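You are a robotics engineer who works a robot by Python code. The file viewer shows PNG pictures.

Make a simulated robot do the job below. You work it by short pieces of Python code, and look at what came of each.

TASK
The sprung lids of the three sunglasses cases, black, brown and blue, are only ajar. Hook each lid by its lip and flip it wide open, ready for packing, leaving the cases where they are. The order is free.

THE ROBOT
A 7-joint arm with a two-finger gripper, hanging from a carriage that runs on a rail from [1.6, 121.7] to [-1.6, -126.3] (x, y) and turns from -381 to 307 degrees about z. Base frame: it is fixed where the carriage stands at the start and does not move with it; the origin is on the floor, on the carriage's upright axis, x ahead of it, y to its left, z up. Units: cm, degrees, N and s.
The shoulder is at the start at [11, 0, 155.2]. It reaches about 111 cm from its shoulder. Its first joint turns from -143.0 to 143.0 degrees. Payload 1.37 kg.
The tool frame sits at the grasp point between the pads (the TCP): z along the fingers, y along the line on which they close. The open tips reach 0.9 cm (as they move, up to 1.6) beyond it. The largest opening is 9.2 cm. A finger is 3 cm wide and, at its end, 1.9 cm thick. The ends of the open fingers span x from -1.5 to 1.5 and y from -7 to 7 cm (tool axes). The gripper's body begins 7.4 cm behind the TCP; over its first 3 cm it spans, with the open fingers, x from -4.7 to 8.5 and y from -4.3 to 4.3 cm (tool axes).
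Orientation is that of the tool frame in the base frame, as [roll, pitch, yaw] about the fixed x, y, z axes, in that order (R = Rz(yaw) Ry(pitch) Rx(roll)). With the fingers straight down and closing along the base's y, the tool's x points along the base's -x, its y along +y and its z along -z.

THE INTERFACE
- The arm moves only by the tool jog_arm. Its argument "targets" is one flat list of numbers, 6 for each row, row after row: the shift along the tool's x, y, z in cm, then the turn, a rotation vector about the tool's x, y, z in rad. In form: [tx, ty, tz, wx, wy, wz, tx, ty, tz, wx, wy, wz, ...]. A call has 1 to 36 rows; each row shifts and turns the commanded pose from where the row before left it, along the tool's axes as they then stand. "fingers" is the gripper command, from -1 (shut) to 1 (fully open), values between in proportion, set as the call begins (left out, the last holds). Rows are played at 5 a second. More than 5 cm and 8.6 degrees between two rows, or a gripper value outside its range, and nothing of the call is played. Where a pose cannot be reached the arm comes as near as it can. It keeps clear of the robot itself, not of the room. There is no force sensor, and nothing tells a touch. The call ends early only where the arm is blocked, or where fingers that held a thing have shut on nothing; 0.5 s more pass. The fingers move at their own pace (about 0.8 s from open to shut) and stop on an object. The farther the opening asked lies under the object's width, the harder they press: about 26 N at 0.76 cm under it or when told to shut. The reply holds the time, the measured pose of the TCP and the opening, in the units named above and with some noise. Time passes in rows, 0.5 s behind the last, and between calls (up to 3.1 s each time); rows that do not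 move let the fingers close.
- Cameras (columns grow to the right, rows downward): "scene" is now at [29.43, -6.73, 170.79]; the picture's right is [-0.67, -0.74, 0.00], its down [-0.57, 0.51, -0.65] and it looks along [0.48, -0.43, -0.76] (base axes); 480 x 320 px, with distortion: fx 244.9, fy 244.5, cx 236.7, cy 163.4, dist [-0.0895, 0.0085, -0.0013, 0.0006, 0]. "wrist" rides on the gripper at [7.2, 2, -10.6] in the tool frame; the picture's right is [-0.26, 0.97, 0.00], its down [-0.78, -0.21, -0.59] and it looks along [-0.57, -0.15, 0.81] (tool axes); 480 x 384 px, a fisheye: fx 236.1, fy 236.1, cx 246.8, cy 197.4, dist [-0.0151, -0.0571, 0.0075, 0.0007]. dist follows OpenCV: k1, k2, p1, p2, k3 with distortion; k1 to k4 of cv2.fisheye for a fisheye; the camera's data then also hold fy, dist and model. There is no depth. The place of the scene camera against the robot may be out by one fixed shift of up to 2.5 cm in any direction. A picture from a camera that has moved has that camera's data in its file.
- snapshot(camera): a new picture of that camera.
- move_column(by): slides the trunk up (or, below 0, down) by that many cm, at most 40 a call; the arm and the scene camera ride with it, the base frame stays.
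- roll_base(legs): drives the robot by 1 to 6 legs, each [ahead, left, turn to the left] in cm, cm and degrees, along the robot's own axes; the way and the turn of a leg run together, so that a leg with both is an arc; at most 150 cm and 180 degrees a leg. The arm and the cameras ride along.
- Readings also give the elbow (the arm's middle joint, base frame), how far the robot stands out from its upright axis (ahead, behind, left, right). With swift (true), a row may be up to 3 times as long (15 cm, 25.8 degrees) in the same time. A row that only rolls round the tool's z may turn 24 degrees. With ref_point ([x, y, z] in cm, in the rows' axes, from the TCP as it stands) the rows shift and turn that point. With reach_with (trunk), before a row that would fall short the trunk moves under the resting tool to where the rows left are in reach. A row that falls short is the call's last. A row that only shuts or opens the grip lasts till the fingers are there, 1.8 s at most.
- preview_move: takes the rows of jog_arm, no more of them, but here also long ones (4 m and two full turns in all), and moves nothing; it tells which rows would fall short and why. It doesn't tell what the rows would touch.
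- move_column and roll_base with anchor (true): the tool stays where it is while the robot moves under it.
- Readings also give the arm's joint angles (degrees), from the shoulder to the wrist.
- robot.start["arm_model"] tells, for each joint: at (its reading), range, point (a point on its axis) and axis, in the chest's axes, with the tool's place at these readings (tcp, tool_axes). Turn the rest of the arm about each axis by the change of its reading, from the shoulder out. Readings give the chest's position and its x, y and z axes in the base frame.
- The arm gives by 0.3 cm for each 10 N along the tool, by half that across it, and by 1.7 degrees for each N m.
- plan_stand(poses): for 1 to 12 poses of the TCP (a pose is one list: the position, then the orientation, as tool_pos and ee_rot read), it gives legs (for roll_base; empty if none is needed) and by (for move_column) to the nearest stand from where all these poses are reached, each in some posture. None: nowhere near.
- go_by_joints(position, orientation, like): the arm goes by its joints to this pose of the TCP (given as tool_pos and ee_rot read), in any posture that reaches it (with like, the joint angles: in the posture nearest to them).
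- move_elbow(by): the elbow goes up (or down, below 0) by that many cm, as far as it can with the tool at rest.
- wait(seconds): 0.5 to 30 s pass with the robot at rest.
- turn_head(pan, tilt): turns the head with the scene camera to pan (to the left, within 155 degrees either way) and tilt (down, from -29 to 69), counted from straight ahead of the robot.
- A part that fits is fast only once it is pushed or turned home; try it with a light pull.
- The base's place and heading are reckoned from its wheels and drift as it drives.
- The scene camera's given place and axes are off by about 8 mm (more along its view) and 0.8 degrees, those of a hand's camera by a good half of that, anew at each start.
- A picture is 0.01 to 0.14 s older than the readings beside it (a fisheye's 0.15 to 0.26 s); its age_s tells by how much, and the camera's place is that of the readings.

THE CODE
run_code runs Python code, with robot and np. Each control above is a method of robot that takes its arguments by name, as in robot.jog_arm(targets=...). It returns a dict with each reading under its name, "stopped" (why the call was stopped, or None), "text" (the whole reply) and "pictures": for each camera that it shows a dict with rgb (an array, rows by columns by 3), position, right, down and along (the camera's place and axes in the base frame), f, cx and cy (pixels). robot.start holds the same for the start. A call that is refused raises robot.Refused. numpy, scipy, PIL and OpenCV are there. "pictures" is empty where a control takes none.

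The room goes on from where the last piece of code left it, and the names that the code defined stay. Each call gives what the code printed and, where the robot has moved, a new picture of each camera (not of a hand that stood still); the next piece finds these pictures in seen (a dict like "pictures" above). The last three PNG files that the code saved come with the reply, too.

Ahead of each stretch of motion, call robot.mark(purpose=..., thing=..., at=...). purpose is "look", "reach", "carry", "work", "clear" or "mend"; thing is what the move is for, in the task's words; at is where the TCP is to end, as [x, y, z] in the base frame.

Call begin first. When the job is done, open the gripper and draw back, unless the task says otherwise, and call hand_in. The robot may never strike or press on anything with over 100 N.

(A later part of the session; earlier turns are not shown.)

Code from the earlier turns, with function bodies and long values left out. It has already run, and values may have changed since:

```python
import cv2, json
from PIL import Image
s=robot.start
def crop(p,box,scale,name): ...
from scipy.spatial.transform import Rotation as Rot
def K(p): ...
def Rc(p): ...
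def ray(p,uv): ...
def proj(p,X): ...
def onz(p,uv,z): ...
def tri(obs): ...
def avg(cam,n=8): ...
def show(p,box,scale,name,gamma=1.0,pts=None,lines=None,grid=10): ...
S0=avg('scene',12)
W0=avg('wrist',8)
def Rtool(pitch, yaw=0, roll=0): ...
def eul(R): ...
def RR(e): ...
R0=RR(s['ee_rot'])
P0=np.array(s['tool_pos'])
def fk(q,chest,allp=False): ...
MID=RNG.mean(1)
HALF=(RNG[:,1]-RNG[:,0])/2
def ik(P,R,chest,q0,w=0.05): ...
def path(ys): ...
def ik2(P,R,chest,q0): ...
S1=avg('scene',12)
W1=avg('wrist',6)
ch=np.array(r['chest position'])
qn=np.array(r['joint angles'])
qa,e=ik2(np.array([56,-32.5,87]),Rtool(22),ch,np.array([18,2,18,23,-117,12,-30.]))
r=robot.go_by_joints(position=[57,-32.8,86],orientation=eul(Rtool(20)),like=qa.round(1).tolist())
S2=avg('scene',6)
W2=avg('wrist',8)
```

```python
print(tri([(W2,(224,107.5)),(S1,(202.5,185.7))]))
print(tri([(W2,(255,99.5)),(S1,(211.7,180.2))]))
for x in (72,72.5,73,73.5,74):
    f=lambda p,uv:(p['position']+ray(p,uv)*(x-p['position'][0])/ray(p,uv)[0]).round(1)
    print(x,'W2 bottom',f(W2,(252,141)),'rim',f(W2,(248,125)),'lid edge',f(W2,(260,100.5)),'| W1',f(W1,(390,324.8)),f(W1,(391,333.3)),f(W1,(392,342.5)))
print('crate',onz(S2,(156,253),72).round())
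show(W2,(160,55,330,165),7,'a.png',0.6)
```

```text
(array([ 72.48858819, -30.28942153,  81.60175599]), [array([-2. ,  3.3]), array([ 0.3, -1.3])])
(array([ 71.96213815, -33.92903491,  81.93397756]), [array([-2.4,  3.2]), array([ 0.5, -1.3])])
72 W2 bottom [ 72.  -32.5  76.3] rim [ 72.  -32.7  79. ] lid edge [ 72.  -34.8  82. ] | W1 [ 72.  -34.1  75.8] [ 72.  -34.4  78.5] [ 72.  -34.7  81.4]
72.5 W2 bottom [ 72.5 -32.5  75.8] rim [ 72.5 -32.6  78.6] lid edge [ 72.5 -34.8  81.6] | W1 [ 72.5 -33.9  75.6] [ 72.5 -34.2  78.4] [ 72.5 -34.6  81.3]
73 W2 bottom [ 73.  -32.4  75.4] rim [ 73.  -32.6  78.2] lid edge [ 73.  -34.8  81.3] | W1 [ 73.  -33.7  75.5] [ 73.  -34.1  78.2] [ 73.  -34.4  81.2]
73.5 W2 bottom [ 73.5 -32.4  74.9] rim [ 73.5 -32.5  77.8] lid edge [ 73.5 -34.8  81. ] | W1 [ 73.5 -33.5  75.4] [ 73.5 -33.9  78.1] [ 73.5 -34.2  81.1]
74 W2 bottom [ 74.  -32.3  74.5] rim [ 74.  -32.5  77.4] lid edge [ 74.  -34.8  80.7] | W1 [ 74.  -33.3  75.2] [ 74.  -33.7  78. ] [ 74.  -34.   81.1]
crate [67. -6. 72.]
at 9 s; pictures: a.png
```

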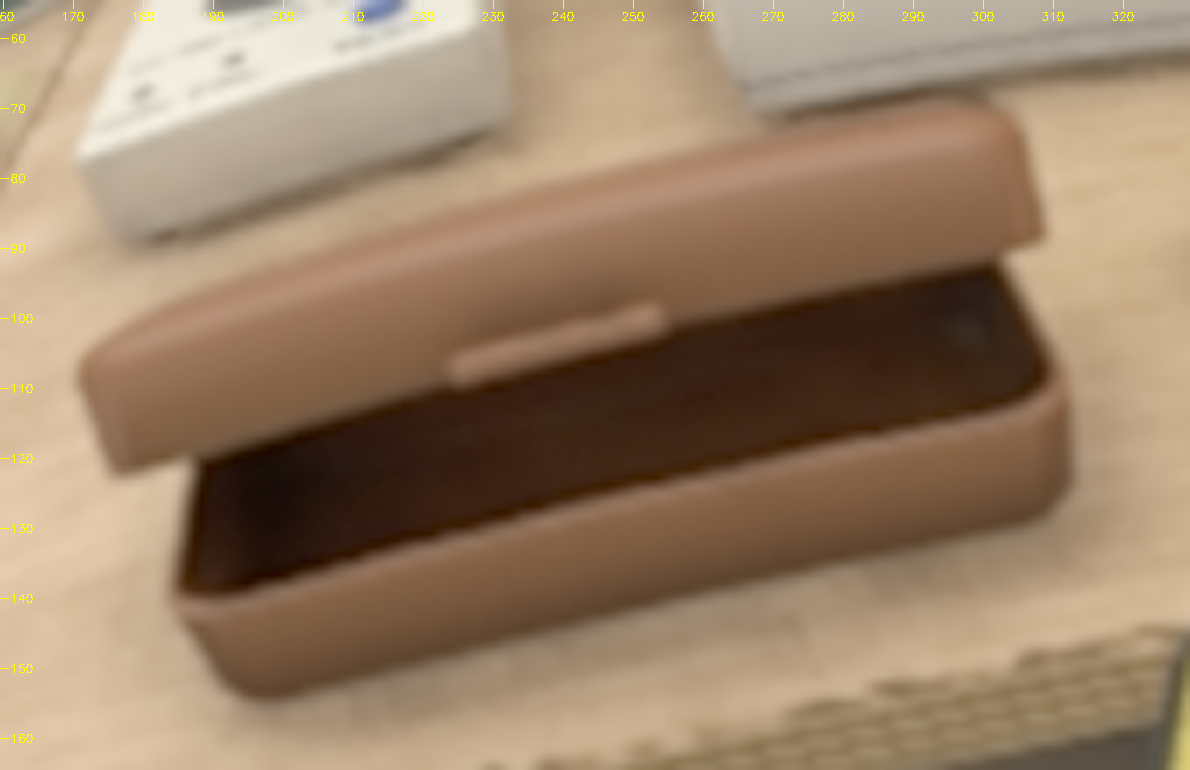

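```python
from scipy.spatial.transform import Slerp
def state(n=5):
    rs=[robot.snapshot(camera='wrist') for i in range(n)]
    return np.mean([x['tool_pos'] for x in rs],0),Rot.from_euler('xyz',[x['ee_rot'] for x in rs],degrees=True).mean().as_matrix()
def rows(P,R,poses):
    out=[]
    for p,r_ in poses:
        out+=list(R.T@(np.array(p)-P))+list(Rot.from_matrix(R.T@r_).as_rotvec());P,R=np.array(p),r_
    return [float(v) for v in out]
def line(P,R,P1,R1,n,ease=True):
    t=np.arange(1,n+1)/n
    if ease: t=.5*t+.5*(3*t**2-2*t**3)
    sl=Slerp([0,1],Rot.from_matrix([R,R1]))
    return [(P+(np.array(P1)-P)*u,sl(min(u,1)).as_matrix()) for u in t]
P,R=state();print(P,eul(R))
tg=rows(P,R,line(P,R,[66.3,-32.6,80.3],Rtool(22),8))
pv=robot.preview_move(targets=tg);print(pv['text'])
robot.mark(purpose="reach",thing="lip of the brown case's lid",at=[66.3,-32.6,80.3])
r=robot.jog_arm(targets=tg,fingers=-1);print(r['text'])
S3=avg('scene',6);W3=avg('wrist',8);P3,R3=state()
show(W3,(120,40,380,260),4,'a.png',0.6,grid=20)
```

```text
Traceback (most recent call last):
  File "code12", line 16, in <module>
    P,R=state();print(P,eul(R))
        ~~~~~^^
  File "code12", line 5, in state
    return np.mean([x['tool_pos'] for x in rs],0),Rot.from_euler('xyz',[x['ee_rot'] for x in rs],degrees=True).mean().as_matrix()
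                    ~^^^^^^^^^^^^
KeyError: 'tool_pos'
at 9 s; pictures: none, as the robot has not moved
```

```python
print(robot.snapshot(camera='wrist')['text'])
Rr=RR(r['ee_rot']);
print(Rr.T@(W2['position']-r['tool_pos']),R0.T@(W0['position']-P0))
print((Rr.T@Rc(W2)).round(4),(R0.T@Rc(W0)).round(4))
CR=Rot.from_matrix([Rr.T@Rc(W2),R0.T@Rc(s['pictures']['wrist'])]).mean().as_matrix()
CT=(Rr.T@(W2['position']-r['tool_pos'])+R0.T@(s['pictures']['wrist']['position']-P0))/2
def pose_of(p):
    R=Rc(p)@CR.T;return p['position']-R@CT,R
def state(): return np.array(r['tool_pos']),RR(r['ee_rot'])
P,R=state();print(P,eul(R),pose_of(W2)[0])
tg=rows(P,R,line(P,R,[66.3,-32.6,80.3],Rtool(22),8))
pv=robot.preview_move(targets=tg);print(pv['text'])
robot.mark(purpose="reach",thing="lip of the brown case's lid",at=[66.3,-32.6,80.3])
r=robot.jog_arm(targets=tg,fingers=-1);print(r['text'])
S3=avg('scene',6);W3=avg('wrist',8);P3,R3=state()
show(W3,(120,40,380,260),4,'a.png',0.6,grid=20)
```

```text
taken
[  7.13285011   2.11682859 -10.54694202] [  7.17203917   1.92751795 -10.68749871]
[[-0.2612 -0.7794 -0.5694]
 [ 0.9653 -0.2103 -0.1549]
 [ 0.001  -0.5901  0.8073]] [[-2.597e-01 -7.815e-01 -5.673e-01]
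 [ 9.657e-01 -2.096e-01 -1.533e-01]
 [ 9.000e-04 -5.876e-01  8.091e-01]]
[ 57.02 -32.75  86.05] [179.8, -70.4, 0.0] [ 57.06393213 -32.83453678  85.99872759]
every row is in reach
t: 11.0
tool_pos: [66.32, -32.48, 80.22]
ee_rot: [-179.7, -68.0, -0.1]
opening: 0.01
joint angles: [24.2, 3.7, 23.5, 22.4, -96.5, 13.6, -39.1]
elbow: [21.89, -24.62, 87.37]
joints allow a turn about the tool's z of: [210.0, -130.0]
trunk travel left (down, up): [-16.4, 41.7]
robot x, y, heading: [-0.12, -0.15, 0.1]
stands out: [68.3, 14.0, 10.2, 39.1]
chest position: [0.0, -0.04, 124.78]
chest axes: [[1.0, 0.0, -0.0001], [0.0, 1.0, 0.0], [0.0001, 0.0, 1.0]]
head pan, tilt: [-42.1, 49.7]
at 11 s; pictures: scene, wrist, a.png
```

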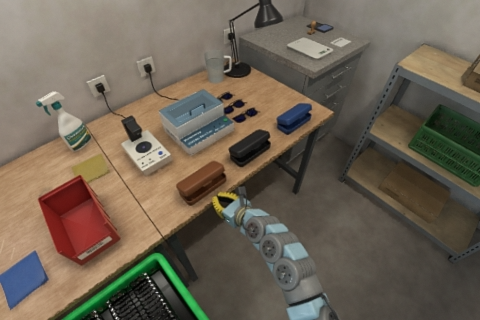

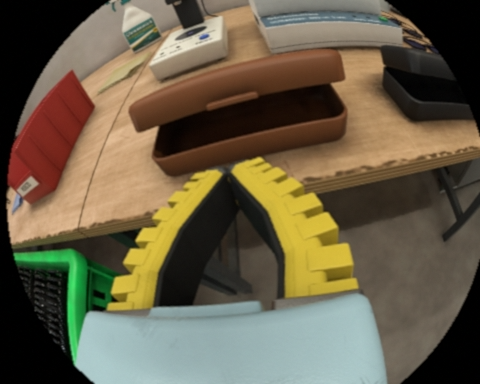

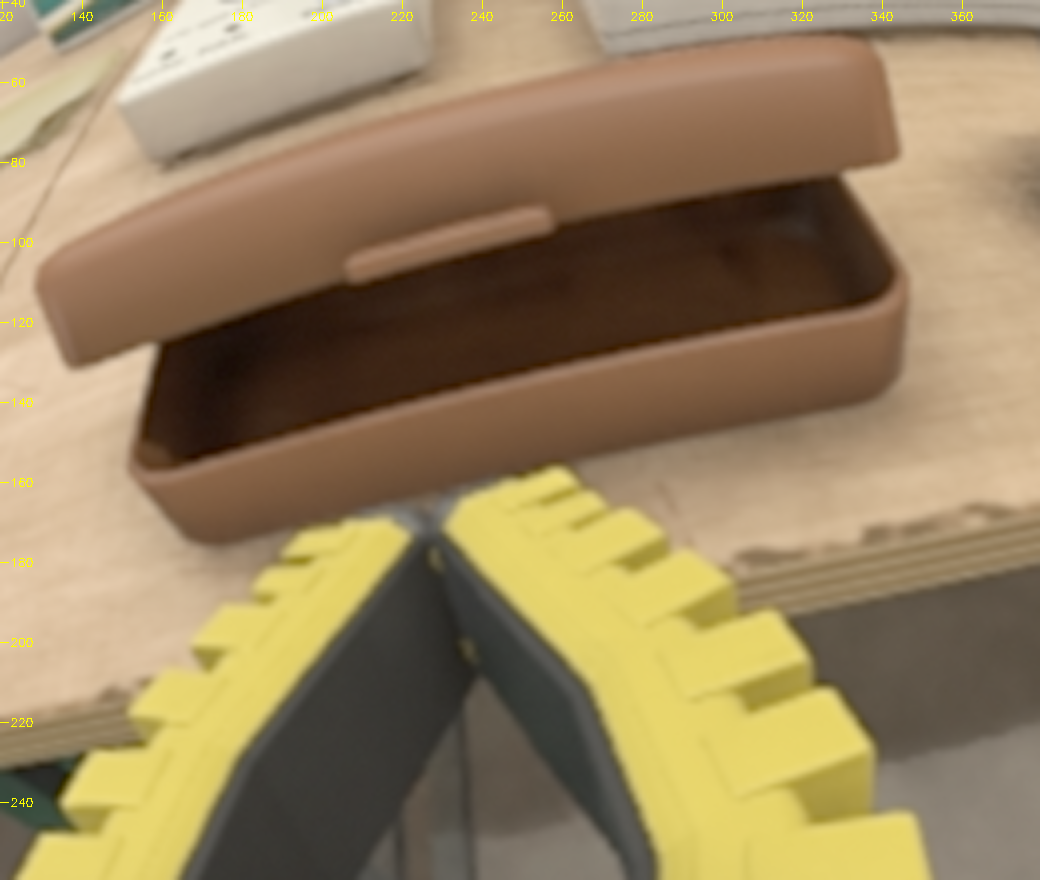

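```python
def toolray(p,uv):
    P,R=pose_of(p);return CT,R.T@ray(p,uv)
for uv,xx in [((226,170),1.5),((226,166),1.5),((210,169),1.5),((194,173),1.5),((246,160),1.5),((260,156),1.5),((239,210),-1.5)]:
    c,d=toolray(W3,uv);print(uv,(c+d*(xx-c[0])/d[0]).round(2))
for n,a,b in [('lipL',(224,107.7),(206.2,107.3)),('lipR',(254.8,99.8),(257.8,94)),('lidL',(175.8,122.2),(137,131.5)),('lidR',(309,88.7),(344.8,78.3)),('rimL',(183.8,140.5),(151.3,155.5)),('rimR',(312.3,108),(347,109))]:
    print(n,tri([(W2,a),(W3,b)]))
for x in (72.5,73,73.5,74):
    f=lambda p,uv:(p['position']+ray(p,uv)*(x-p['position'][0])/ray(p,uv)[0]).round(2)
    print(x,'W3 bottom',f(W3,(200,169.5)),f(W3,(300,145.5)),'rim',f(W3,(180,153.5)),f(W3,(245,134.5)),f(W3,(320,118.5)),'lid edge',f(W3,(180,119)),f(W3,(300,87.5)))
```

```text
(226, 170) [ 1.5  -0.66  0.3 ]
(226, 166) [ 1.5  -0.7   0.77]
(210, 169) [ 1.5  -1.66  0.9 ]
(194, 173) [ 1.5  -2.65  0.92]
(246, 160) [1.5  0.44 0.9 ]
(260, 156) [1.5  1.23 0.99]
(239, 210) [-1.5  -0.82  0.56]
lipL (array([ 74.64853816, -30.24409341,  80.58716336]), [array([0. , 0.1]), array([-0.1, -0.1])])
lipR (array([ 70.33202632, -34.35714692,  83.29995539]), [array([ 0.5, -0.4]), array([-0.9,  0.8])])
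lidL (array([ 75.04952012, -23.43032526,  80.44121648]), [array([0.1, 0.2]), array([-0.1, -0.2])])
lidR (array([ 72.86199829, -40.68815626,  81.69219611]), [array([-0. , -0.2]), array([0. , 0.3])])
rimL (array([ 74.79141178, -23.18460447,  77.28725717]), [array([-0.1, -0.1]), array([0.2, 0.2])])
rimR (array([ 72.59096389, -40.80172043,  78.97936115]), [array([ 0. , -0.2]), array([-0.1,  0.3])])
72.5 W3 bottom [ 72.5  -27.92  76.  ] [ 72.5  -36.72  76.03] rim [ 72.5  -27.2   78.51] [ 72.5  -32.67  78.61] [ 72.5  -38.52  78.58] lid edge [ 72.5  -28.77  81.73] [ 72.5  -37.23  81.73]
73 W3 bottom [ 73.   -27.67  75.45] [ 73.   -36.8   75.48] rim [ 73.   -26.93  78.05] [ 73.   -32.6   78.15] [ 73.   -38.67  78.13] lid edge [ 73.   -28.55  81.39] [ 73.   -37.34  81.39]
73.5 W3 bottom [ 73.5  -27.42  74.89] [ 73.5  -36.88  74.92] rim [ 73.5  -26.65  77.59] [ 73.5  -32.53  77.7 ] [ 73.5  -38.82  77.67] lid edge [ 73.5  -28.33  81.06] [ 73.5  -37.44  81.05]
74 W3 bottom [ 74.   -27.17  74.34] [ 74.   -36.97  74.37] rim [ 74.   -26.37  77.14] [ 74.   -32.46  77.25] [ 74.   -38.97  77.22] lid edge [ 74.   -28.11  80.72] [ 74.   -37.54  80.72]
at 11 s; pictures: none, as the robot has not moved
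```

```python
def rrect(D,Lg,rc=1.3):
    pts=[]
    for cx_,cy_,a0 in((D-rc,Lg/2-rc,0),(rc,Lg/2-rc,90),(rc,-Lg/2+rc,180),(D-rc,-Lg/2+rc,270)):
        for a in np.radians(a0+np.linspace(0,90,6)): pts.append((cx_+rc*np.cos(a),cy_+rc*np.sin(a)))
    pts.append(pts[0]);pts=np.array(pts);o=[]
    for a,b in zip(pts[:-1],pts[1:]):
        n=max(1,int(np.linalg.norm(b-a)))
        o+=[a+(b-a)*k/n for k in range(n)]
    return np.array(o+[pts[-1]])
def case(xf,yc,z0,yaw=0,D=6.7,Lg=17.2,hb=2.8,hl=2.7,th=25,lip=1.0,lw=4):
    q=rrect(D,Lg);t=np.radians(th);Rz=Rot.from_euler('z',yaw,degrees=True).as_matrix();O=np.array([xf,yc,z0])
    def lid(x,y,h): 
        rr=D-x;return np.c_[D-rr*np.cos(t)+h*np.sin(t),y,hb+rr*np.sin(t)+h*np.cos(t)]
    Ls=[np.c_[q,0*q[:,0]+.2],np.c_[q,0*q[:,0]+hb],lid(q[:,0],q[:,1],0),lid(q[:,0],q[:,1],hl-.3),lid(np.array([0,-lip,-lip,0]),np.array([1,1,-1,-1])*lw/2,0)]
    return [l@Rz.T+O for l in Ls]
show(W3,(120,40,380,200),4,'a.png',0.6,grid=20,lines=case(73,-32.1,75.35))
show(S1,(168,152,235,212),12,'b.png',0.6,lines=case(72.6,-32.7,75.0))
show(S0,(176,182,238,240),12,'c.png',0.6,lines=case(72.6,-32.7,75.0))
for uv in [(114,205),(141,194),(328,148),(362,147)]:
    c,d=toolray(W3,uv);print(uv,(c+d*(1.5-c[0])/d[0]).round(2))
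```

```text
(114, 205) [ 1.5  -8.21 -0.29]
(141, 194) [ 1.5  -6.1   0.12]
(328, 148) [1.5  4.85 0.22]
(362, 147) [ 1.5   6.58 -0.38]
at 11 s; pictures: a.png, b.png, c.png
```

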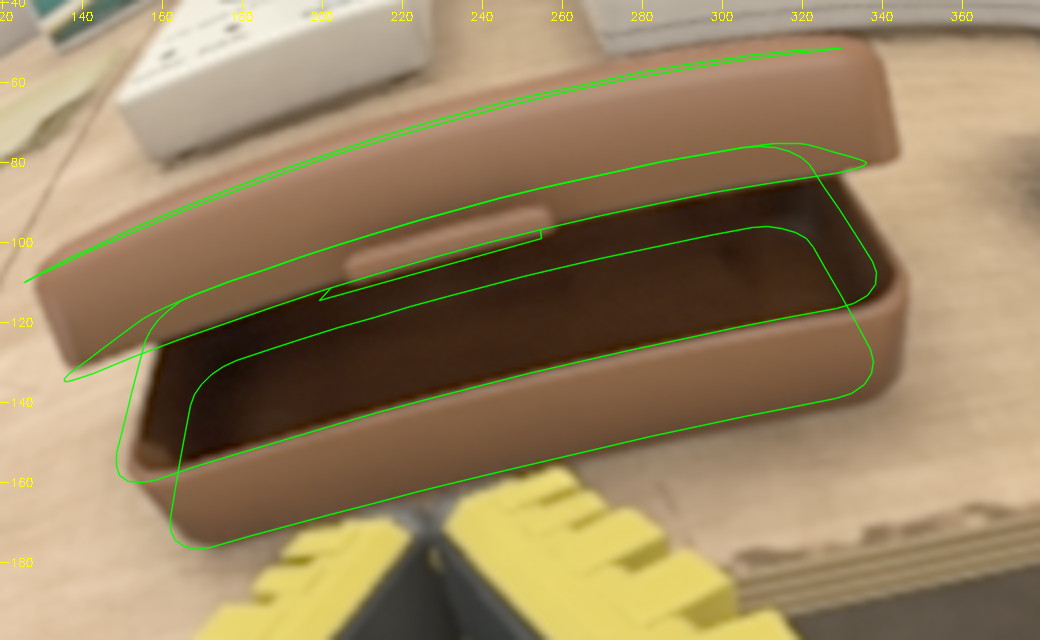

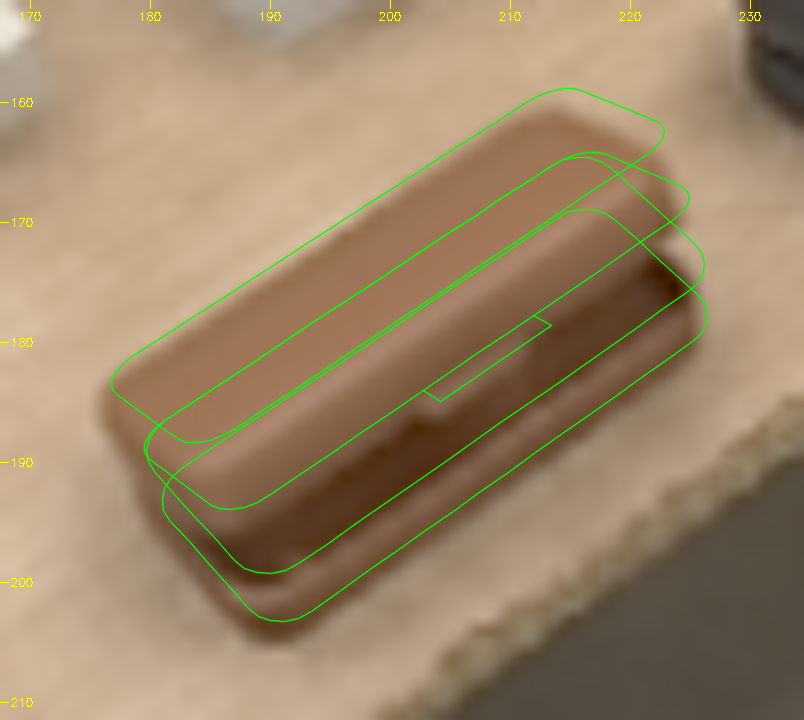

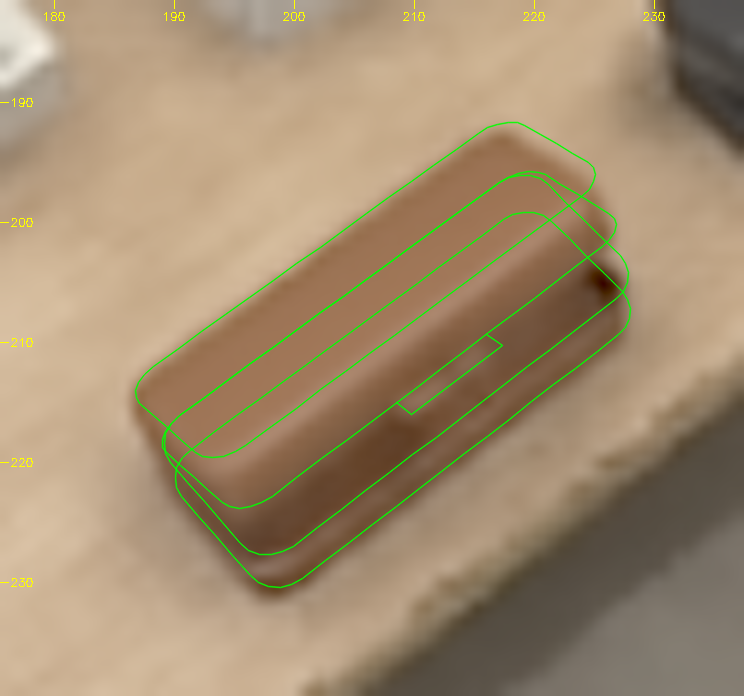

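```python
TIP=np.array([1.6,-.6,.7])
def tippose(H,dx,dz,pitch,yaw=0):
    R=Rtool(pitch,yaw);T=np.array(H)+Rot.from_euler('z',yaw,degrees=True).apply([dx,0,dz]);return T-R@TIP,R
def pit(th): return float(np.interp(th,[20,50,90,110],[30,43,58,60]))
def arc(H,ths,rad=6.5,yaw=0): return [tippose(H,-rad*np.cos(np.radians(t)),rad*np.sin(np.radians(t)),pit(t),yaw) for t in ths]
Hb=[79.7,-32.4,78.2]
P,R=state()
ps=line(P,R,*tippose(Hb,-8.2,2.3,28),5,ease=False)+[tippose(Hb,-7.4,2.3,29),tippose(Hb,-6.7,2.3,30),tippose(Hb,-6.2,2.4,30)]+arc(Hb,[24,27,30,34,38,42,46,50])
tg=rows(P,R,ps)
print(robot.preview_move(targets=rows(P,R,ps+arc(Hb,range(55,101,5))))['text'])
robot.mark(purpose="work",thing="lid of the brown case",at=ps[-1][0].round(1).tolist())
r=robot.jog_arm(targets=tg);print(r['text'],ps[-1][0])
S4=avg('scene',6);W4=avg('wrist',6)
show(W4,(60,10,440,300),3,'a.png',0.6,grid=20,lines=case(73,-32.4,75.35,th=50))
show(S4,(160,140,250,230),10,'b.png',0.6)
```

```text
every row is in reach
t: 14.4
tool_pos: [73.8, -33.06, 82.49]
ee_rot: [179.8, -46.7, 0.2]
opening: 0.01
joint angles: [5.2, 9.9, 29.7, 17.5, -109.7, 21.7, -24.3]
elbow: [34.03, -25.65, 95.91]
joints allow a turn about the tool's z of: [200.0, -140.0]
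trunk travel left (down, up): [-16.4, 41.7]
robot x, y, heading: [-0.12, -0.15, 0.1]
stands out: [76.0, 14.0, 10.0, 39.2]
chest position: [0.05, -0.05, 124.78]
chest axes: [[1.0, 0.0, 0.0004], [0.0, 1.0, -0.0001], [-0.0004, 0.0001, 1.0]]
head pan, tilt: [-42.1, 49.7] [ 73.91873557 -33.          82.48652181]
at 14 s; pictures: scene, wrist, a.png, b.png
```

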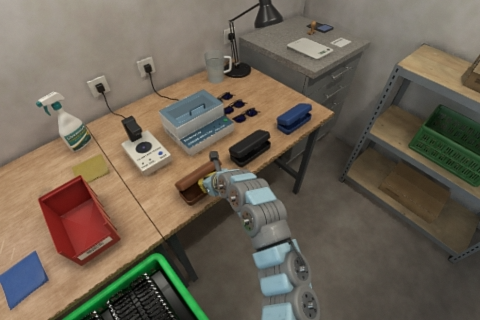

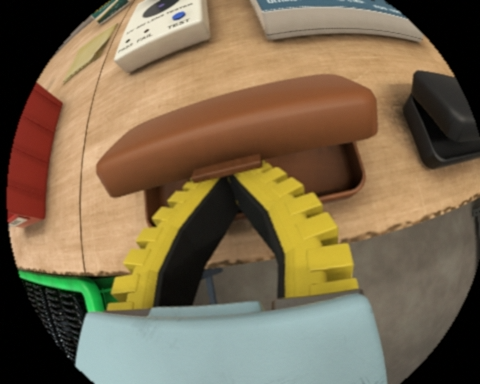

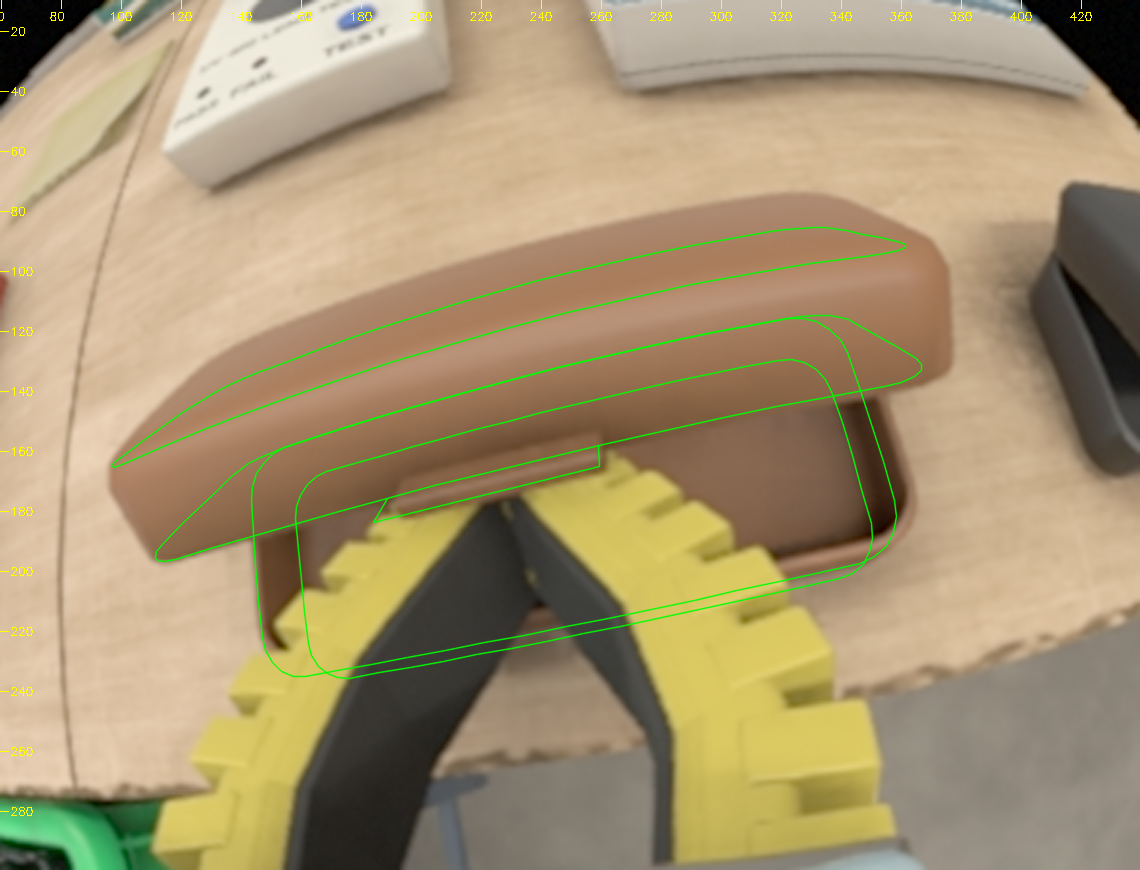

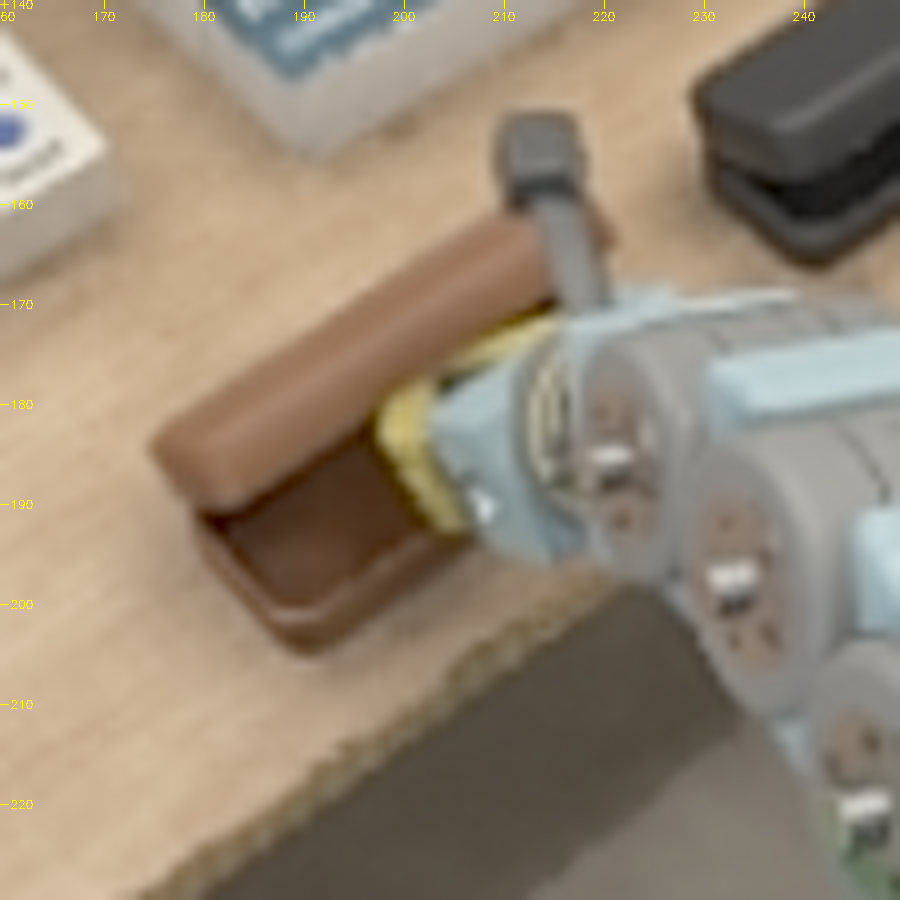

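```python
P,R=state()
ths=np.arange(54,91,4)
ps=[arc(np.array(Hb)+min(1,(i+1)/6)*np.array([.25,0,-.2]),[t],6.5+.1*min(1,(i+1)/6))[0] for i,t in enumerate(ths)]
robot.mark(purpose="work",thing="lid of the brown case",at=ps[-1][0].round(1).tolist())
r=robot.jog_arm(targets=rows(P,R,ps));print(r['text'],ps[-1][0])
S5=avg('scene',6);W5=avg('wrist',6)
show(W5,(60,10,440,300),3,'a.png',0.6,grid=20,lines=case(73.3,-32.4,75.15,th=110))
show(S5,(160,140,250,230),10,'b.png',0.6)
```

```text
t: 17.0
tool_pos: [78.37, -33.05, 84.29]
ee_rot: [-179.8, -32.0, 0.1]
opening: 0.01
joint angles: [-3.4, 17.9, 27.1, 11.3, -132.0, 27.4, -32.2]
elbow: [45.27, -21.91, 102.71]
joints allow a turn about the tool's z of: [230.0, -140.0]
trunk travel left (down, up): [-16.4, 41.7]
robot x, y, heading: [-0.12, -0.15, 0.1]
stands out: [80.4, 14.0, 10.0, 39.6]
chest position: [-0.05, 0.03, 125.0]
chest axes: [[1.0, 0.0, 0.0002], [0.0, 1.0, 0.0], [-0.0002, 0.0, 1.0]]
head pan, tilt: [-42.1, 49.7] [ 78.22217956 -33.          84.34576284]
at 17 s; pictures: scene, wrist, a.png, b.png
```

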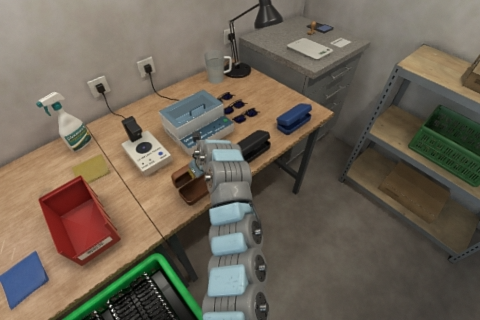

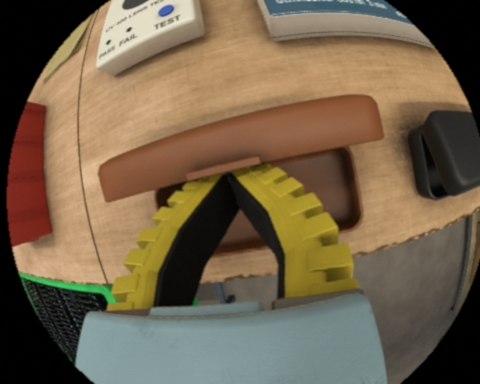

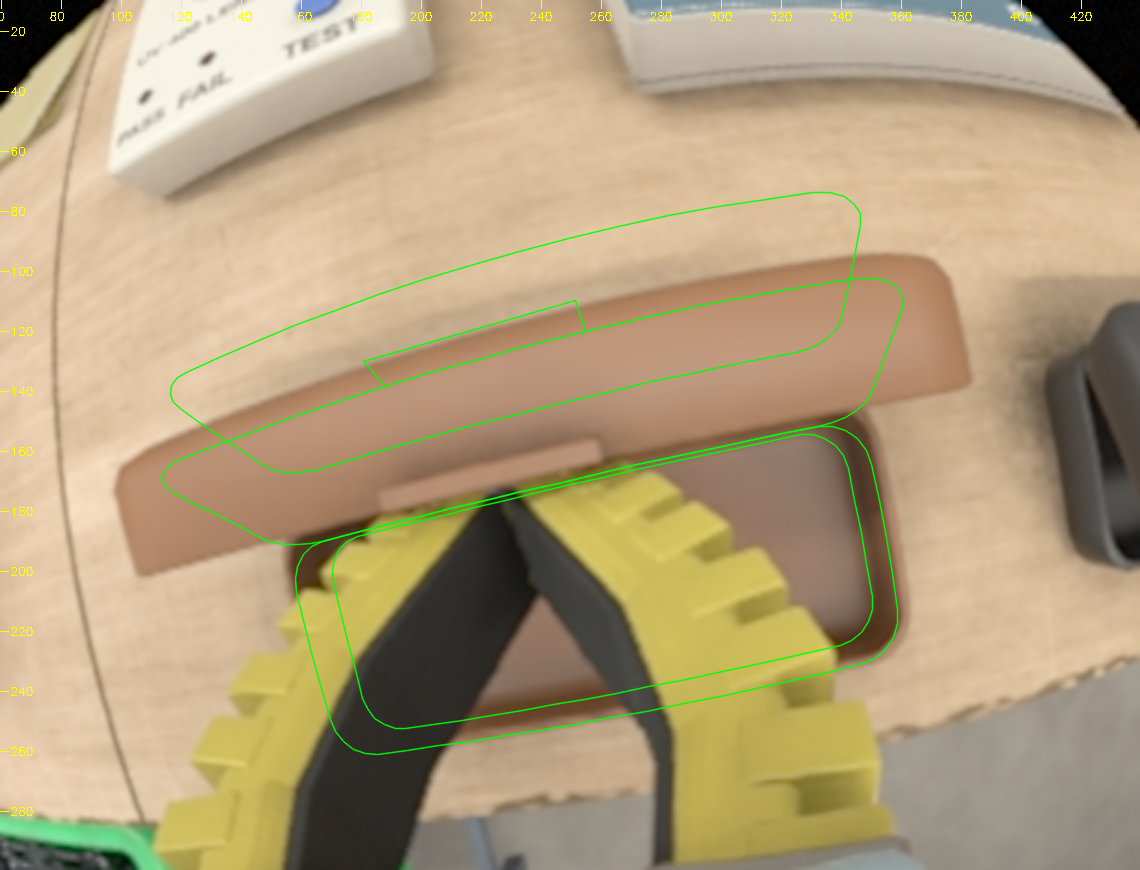

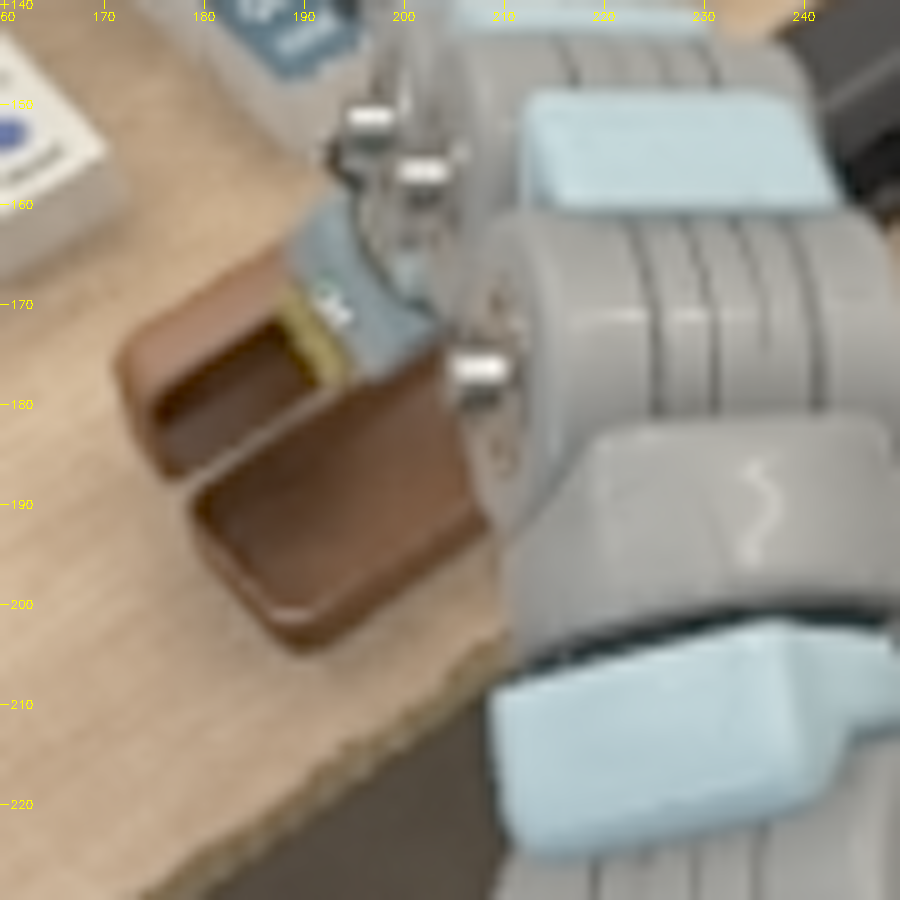

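```python
def pit(th): return float(np.interp(th,[20,50,86,120],[30,43,58,72]))
Hb2=np.array([80.5,-32.4,78.0])
P,R=state()
ps=arc(Hb2,[90,94,97,100,103],6.65)
print(robot.preview_move(targets=rows(P,R,ps+arc(Hb2,[108,113,118],6.65)))['text'])
robot.mark(purpose="work",thing="lid of the brown case",at=ps[-1][0].round(1).tolist())
r=robot.jog_arm(targets=rows(P,R,ps));print(r['text'],ps[-1][0])
S6=avg('scene',6);W6=avg('wrist',6)
show(W6,(60,10,440,300),3,'a.png',0.6,grid=20,lines=case(73.3,-32.4,75.15,D=7.2,th=103,lip=.7))
show(S6,(160,140,250,230),10,'b.png',0.6)
```

```text
every row is in reach
t: 18.5
tool_pos: [80.16, -33.12, 84.42]
ee_rot: [179.8, -25.0, -0.2]
opening: 0.01
joint angles: [-2.3, 22.9, 22.7, 7.0, -149.8, 27.4, -36.9]
elbow: [50.78, -19.95, 107.02]
joints allow a turn about the tool's z of: [220.0, -140.0]
trunk travel left (down, up): [-16.4, 41.7]
robot x, y, heading: [-0.12, -0.15, 0.1]
stands out: [84.0, 14.0, 10.0, 39.7]
chest position: [-0.09, 0.03, 125.0]
chest axes: [[1.0, 0.0, -0.0002], [0.0, 1.0, 0.0], [0.0002, 0.0, 1.0]]
head pan, tilt: [-42.1, 49.7] [ 80.24999927 -33.          84.43778716]
at 18 s; pictures: scene, wrist, a.png, b.png
```

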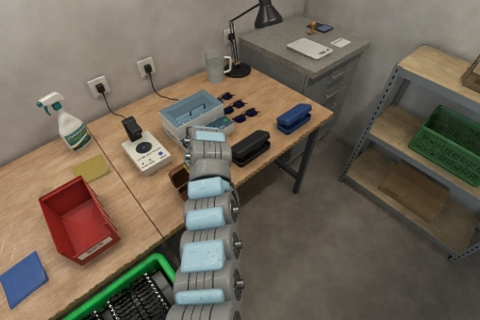

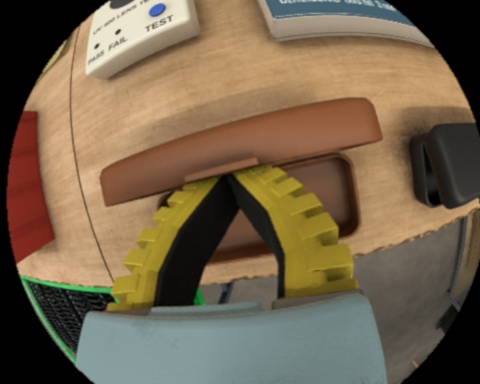

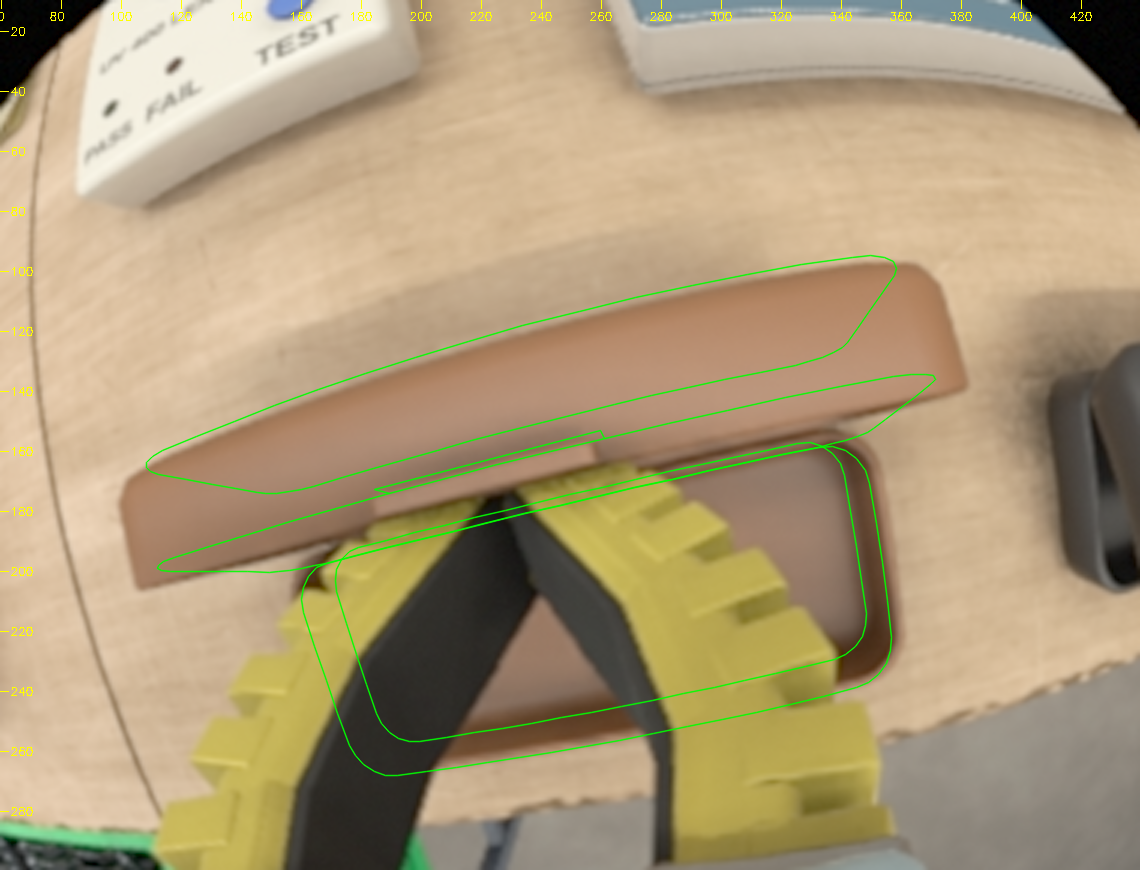

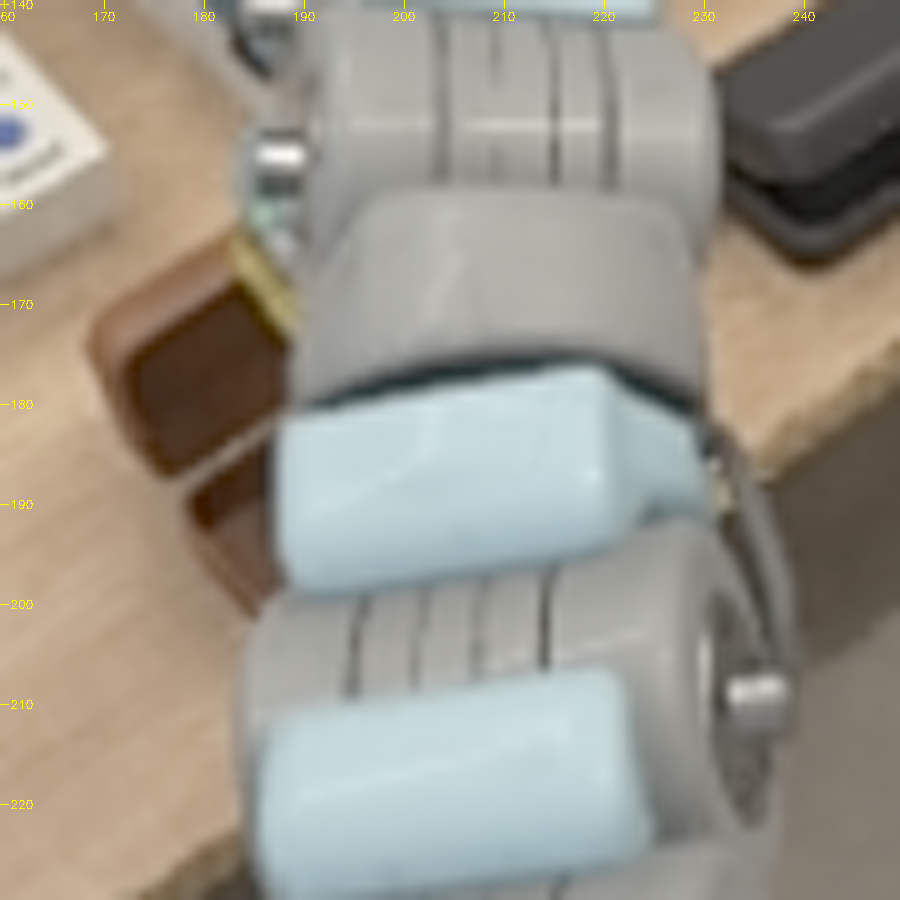

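```python
def rect(p,z,xr,yr,sc=30,gamma=.6):
    xs=np.arange(xr[1],xr[0],-1/sc);ys=np.arange(yr[1],yr[0],-1/sc);X,Y=np.meshgrid(xs,ys,indexing='ij')
    uv=proj(p,np.c_[X.ravel(),Y.ravel(),np.full(X.size,z)]).astype(np.float32).reshape(*X.shape,2)
    a=cv2.remap(p.get('f32',p['rgb']).astype(np.float32),uv[...,0],uv[...,1],cv2.INTER_CUBIC).clip(0,255)
    a=np.ascontiguousarray((255*(a/255)**gamma).astype(np.uint8))
    for x in range(int(xr[0])+1,int(xr[1])):
        v=int((xr[1]-x)*sc);cv2.putText(a,str(x),(2,v+4),0,.38,(255,255,0),1)
        for y in range(int(yr[0])+1,int(yr[1])): cv2.circle(a,(int((yr[1]-y)*sc),v),1,(0,255,255),-1)
    for y in range(int(yr[0])+1,int(yr[1]),2): cv2.putText(a,str(y),(int((yr[1]-y)*sc)-14,12),0,.38,(255,255,0),1)
    return a
Image.fromarray(np.hstack([rect(p,78,(68,86),(-47,-35)) for p in (W4,W5,W6)])).save('a.png')
Image.fromarray(np.hstack([rect(p,75.2,(66,96),(-34,-10),20) for p in (W3,W5,W6)])).save('b.png')
def cr(p,box,sc): return (255*(cv2.resize(p['f32'][box[1]:box[3],box[0]:box[2]],None,fx=sc,fy=sc,interpolation=cv2.INTER_CUBIC).clip(0,255)/255)**.6).astype(np.uint8)
Image.fromarray(np.hstack([cr(p,(160,150,195,210),11) for p in (S4,S5,S6)])).save('c.png')
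```

```text
at 18 s; pictures: a.png, b.png, c.png
```

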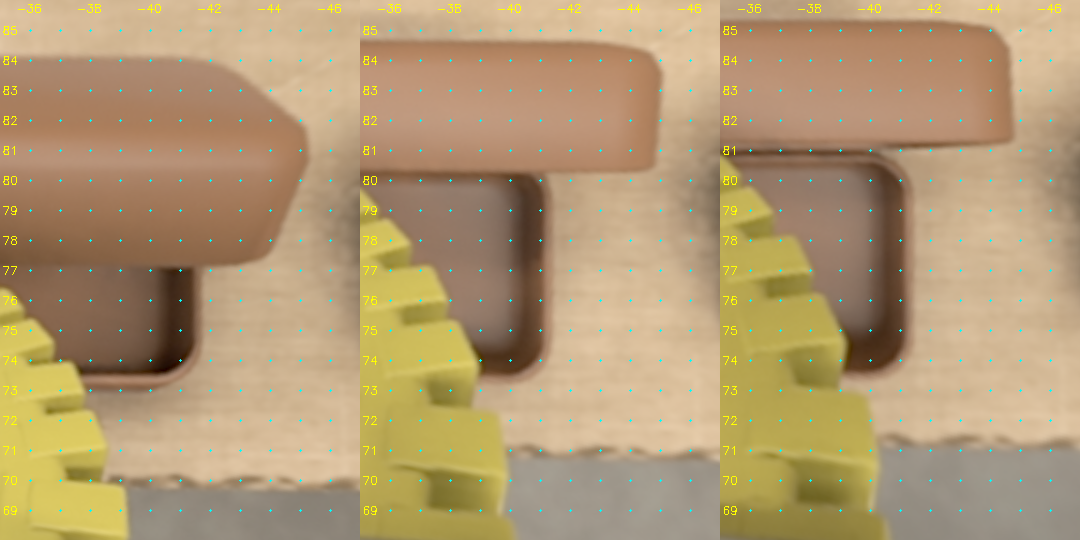

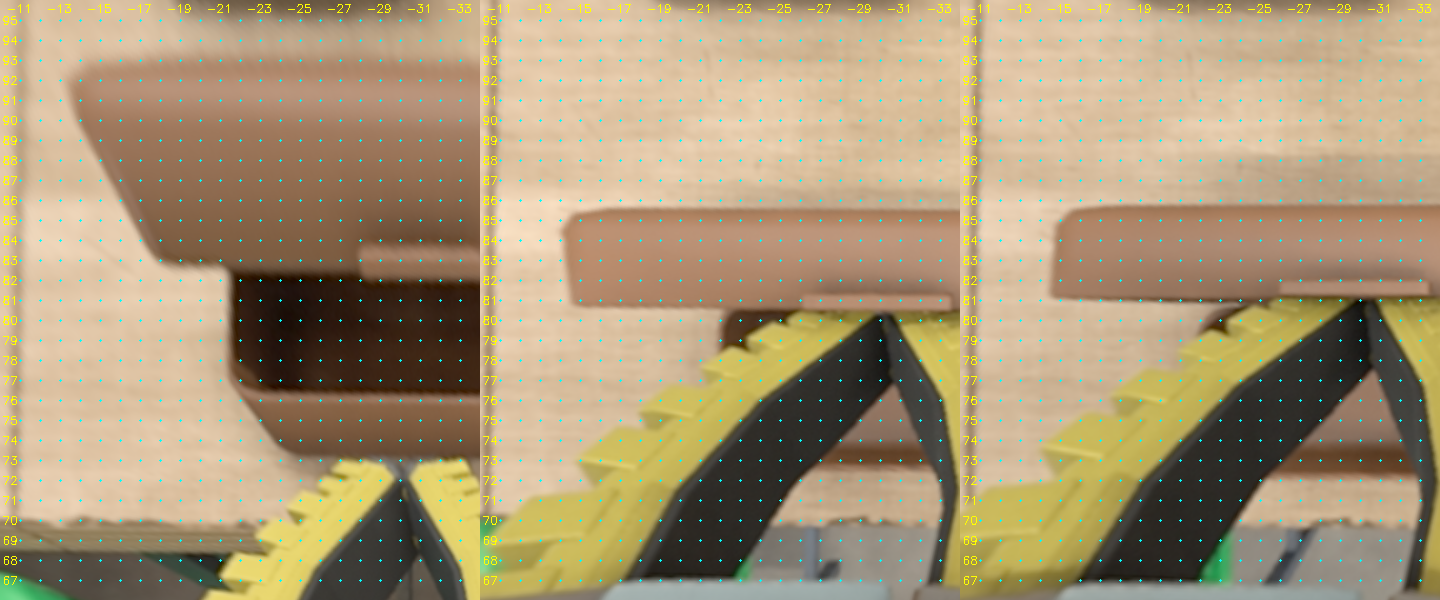

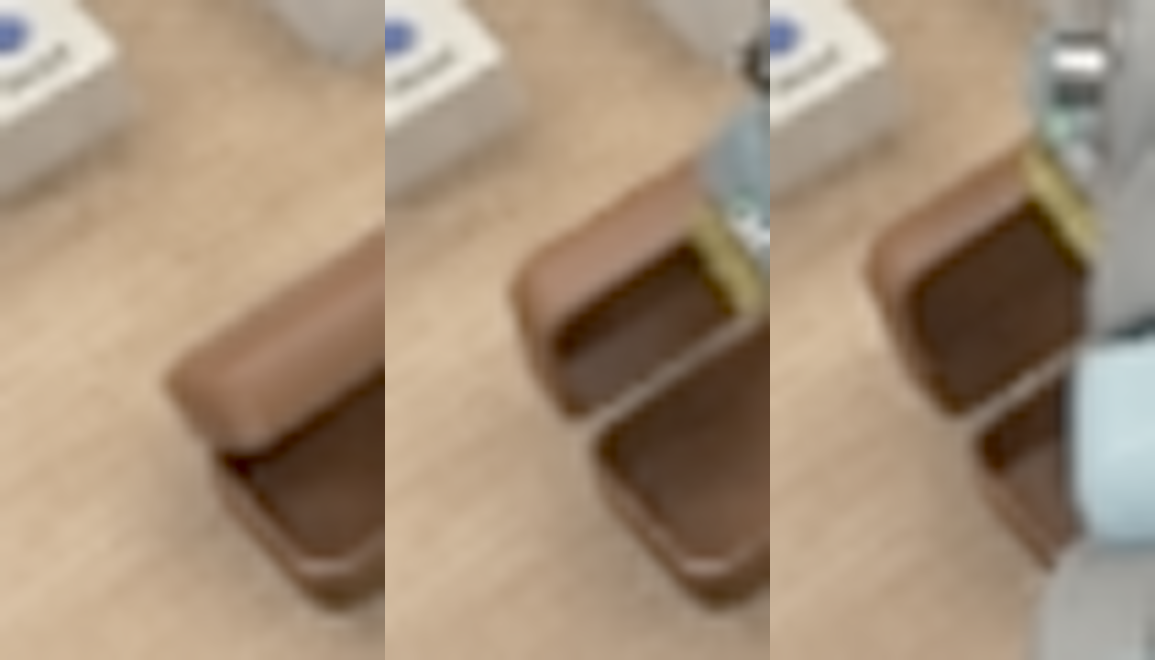

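```python
def pit(th): return float(np.interp(th,[20,50,82,99,130],[30,43,58,65,72]))
Hb3=np.array([81.0,-32.4,78.0])
P,R=state()
ps=[arc(Hb3,[t],rr)[0] for t,rr in((102,6.65),(105,6.75),(108,6.85),(111,6.95),(114,7.0))]
print(robot.preview_move(targets=rows(P,R,ps+arc(Hb3,[120,125,130],7)))['text'])
robot.mark(purpose="work",thing="lid of the brown case",at=ps[-1][0].round(1).tolist())
r=robot.jog_arm(targets=rows(P,R,ps));print(r['text'],ps[-1][0])
S7=avg('scene',6);W7=avg('wrist',6)
show(W7,(60,10,440,300),3,'a.png',0.6,grid=20,lines=case(73.3,-32.6,75.15,D=7.6,Lg=17.6,th=113))
Image.fromarray(np.hstack([rect(p,78,(68,90),(-47,-35)) for p in (W5,W6,W7)])).save('b.png')
```

```text
would fall short: row 7, 8 (row 7: joint 5 at its end (1 is at the shoulder); short by 0.6 cm and 1.0 degrees; the last pose is in reach with the trunk moved by -5.0 cm; with reach_with the robot looks for a place from which the rows are in reach)
t: 20.0
tool_pos: [82.05, -32.86, 84.44]
ee_rot: [-179.9, -21.5, 0.2]
opening: 0.01
joint angles: [4.4, 26.8, 16.6, 2.9, -161.4, 25.5, -38.3]
elbow: [54.17, -20.09, 110.91]
joints allow a turn about the tool's z of: [210.0, -140.0]
trunk travel left (down, up): [-16.4, 41.7]
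robot x, y, heading: [-0.12, -0.15, 0.1]
stands out: [86.7, 14.0, 10.0, 39.6]
chest position: [-0.09, 0.04, 125.0]
chest axes: [[1.0, -0.0001, -0.0002], [0.0001, 1.0, 0.0001], [0.0002, -0.0001, 1.0]]
head pan, tilt: [-42.1, 49.7] [ 82.10181305 -33.          84.4562694 ]
at 20 s; pictures: scene, wrist, a.png, b.png
```

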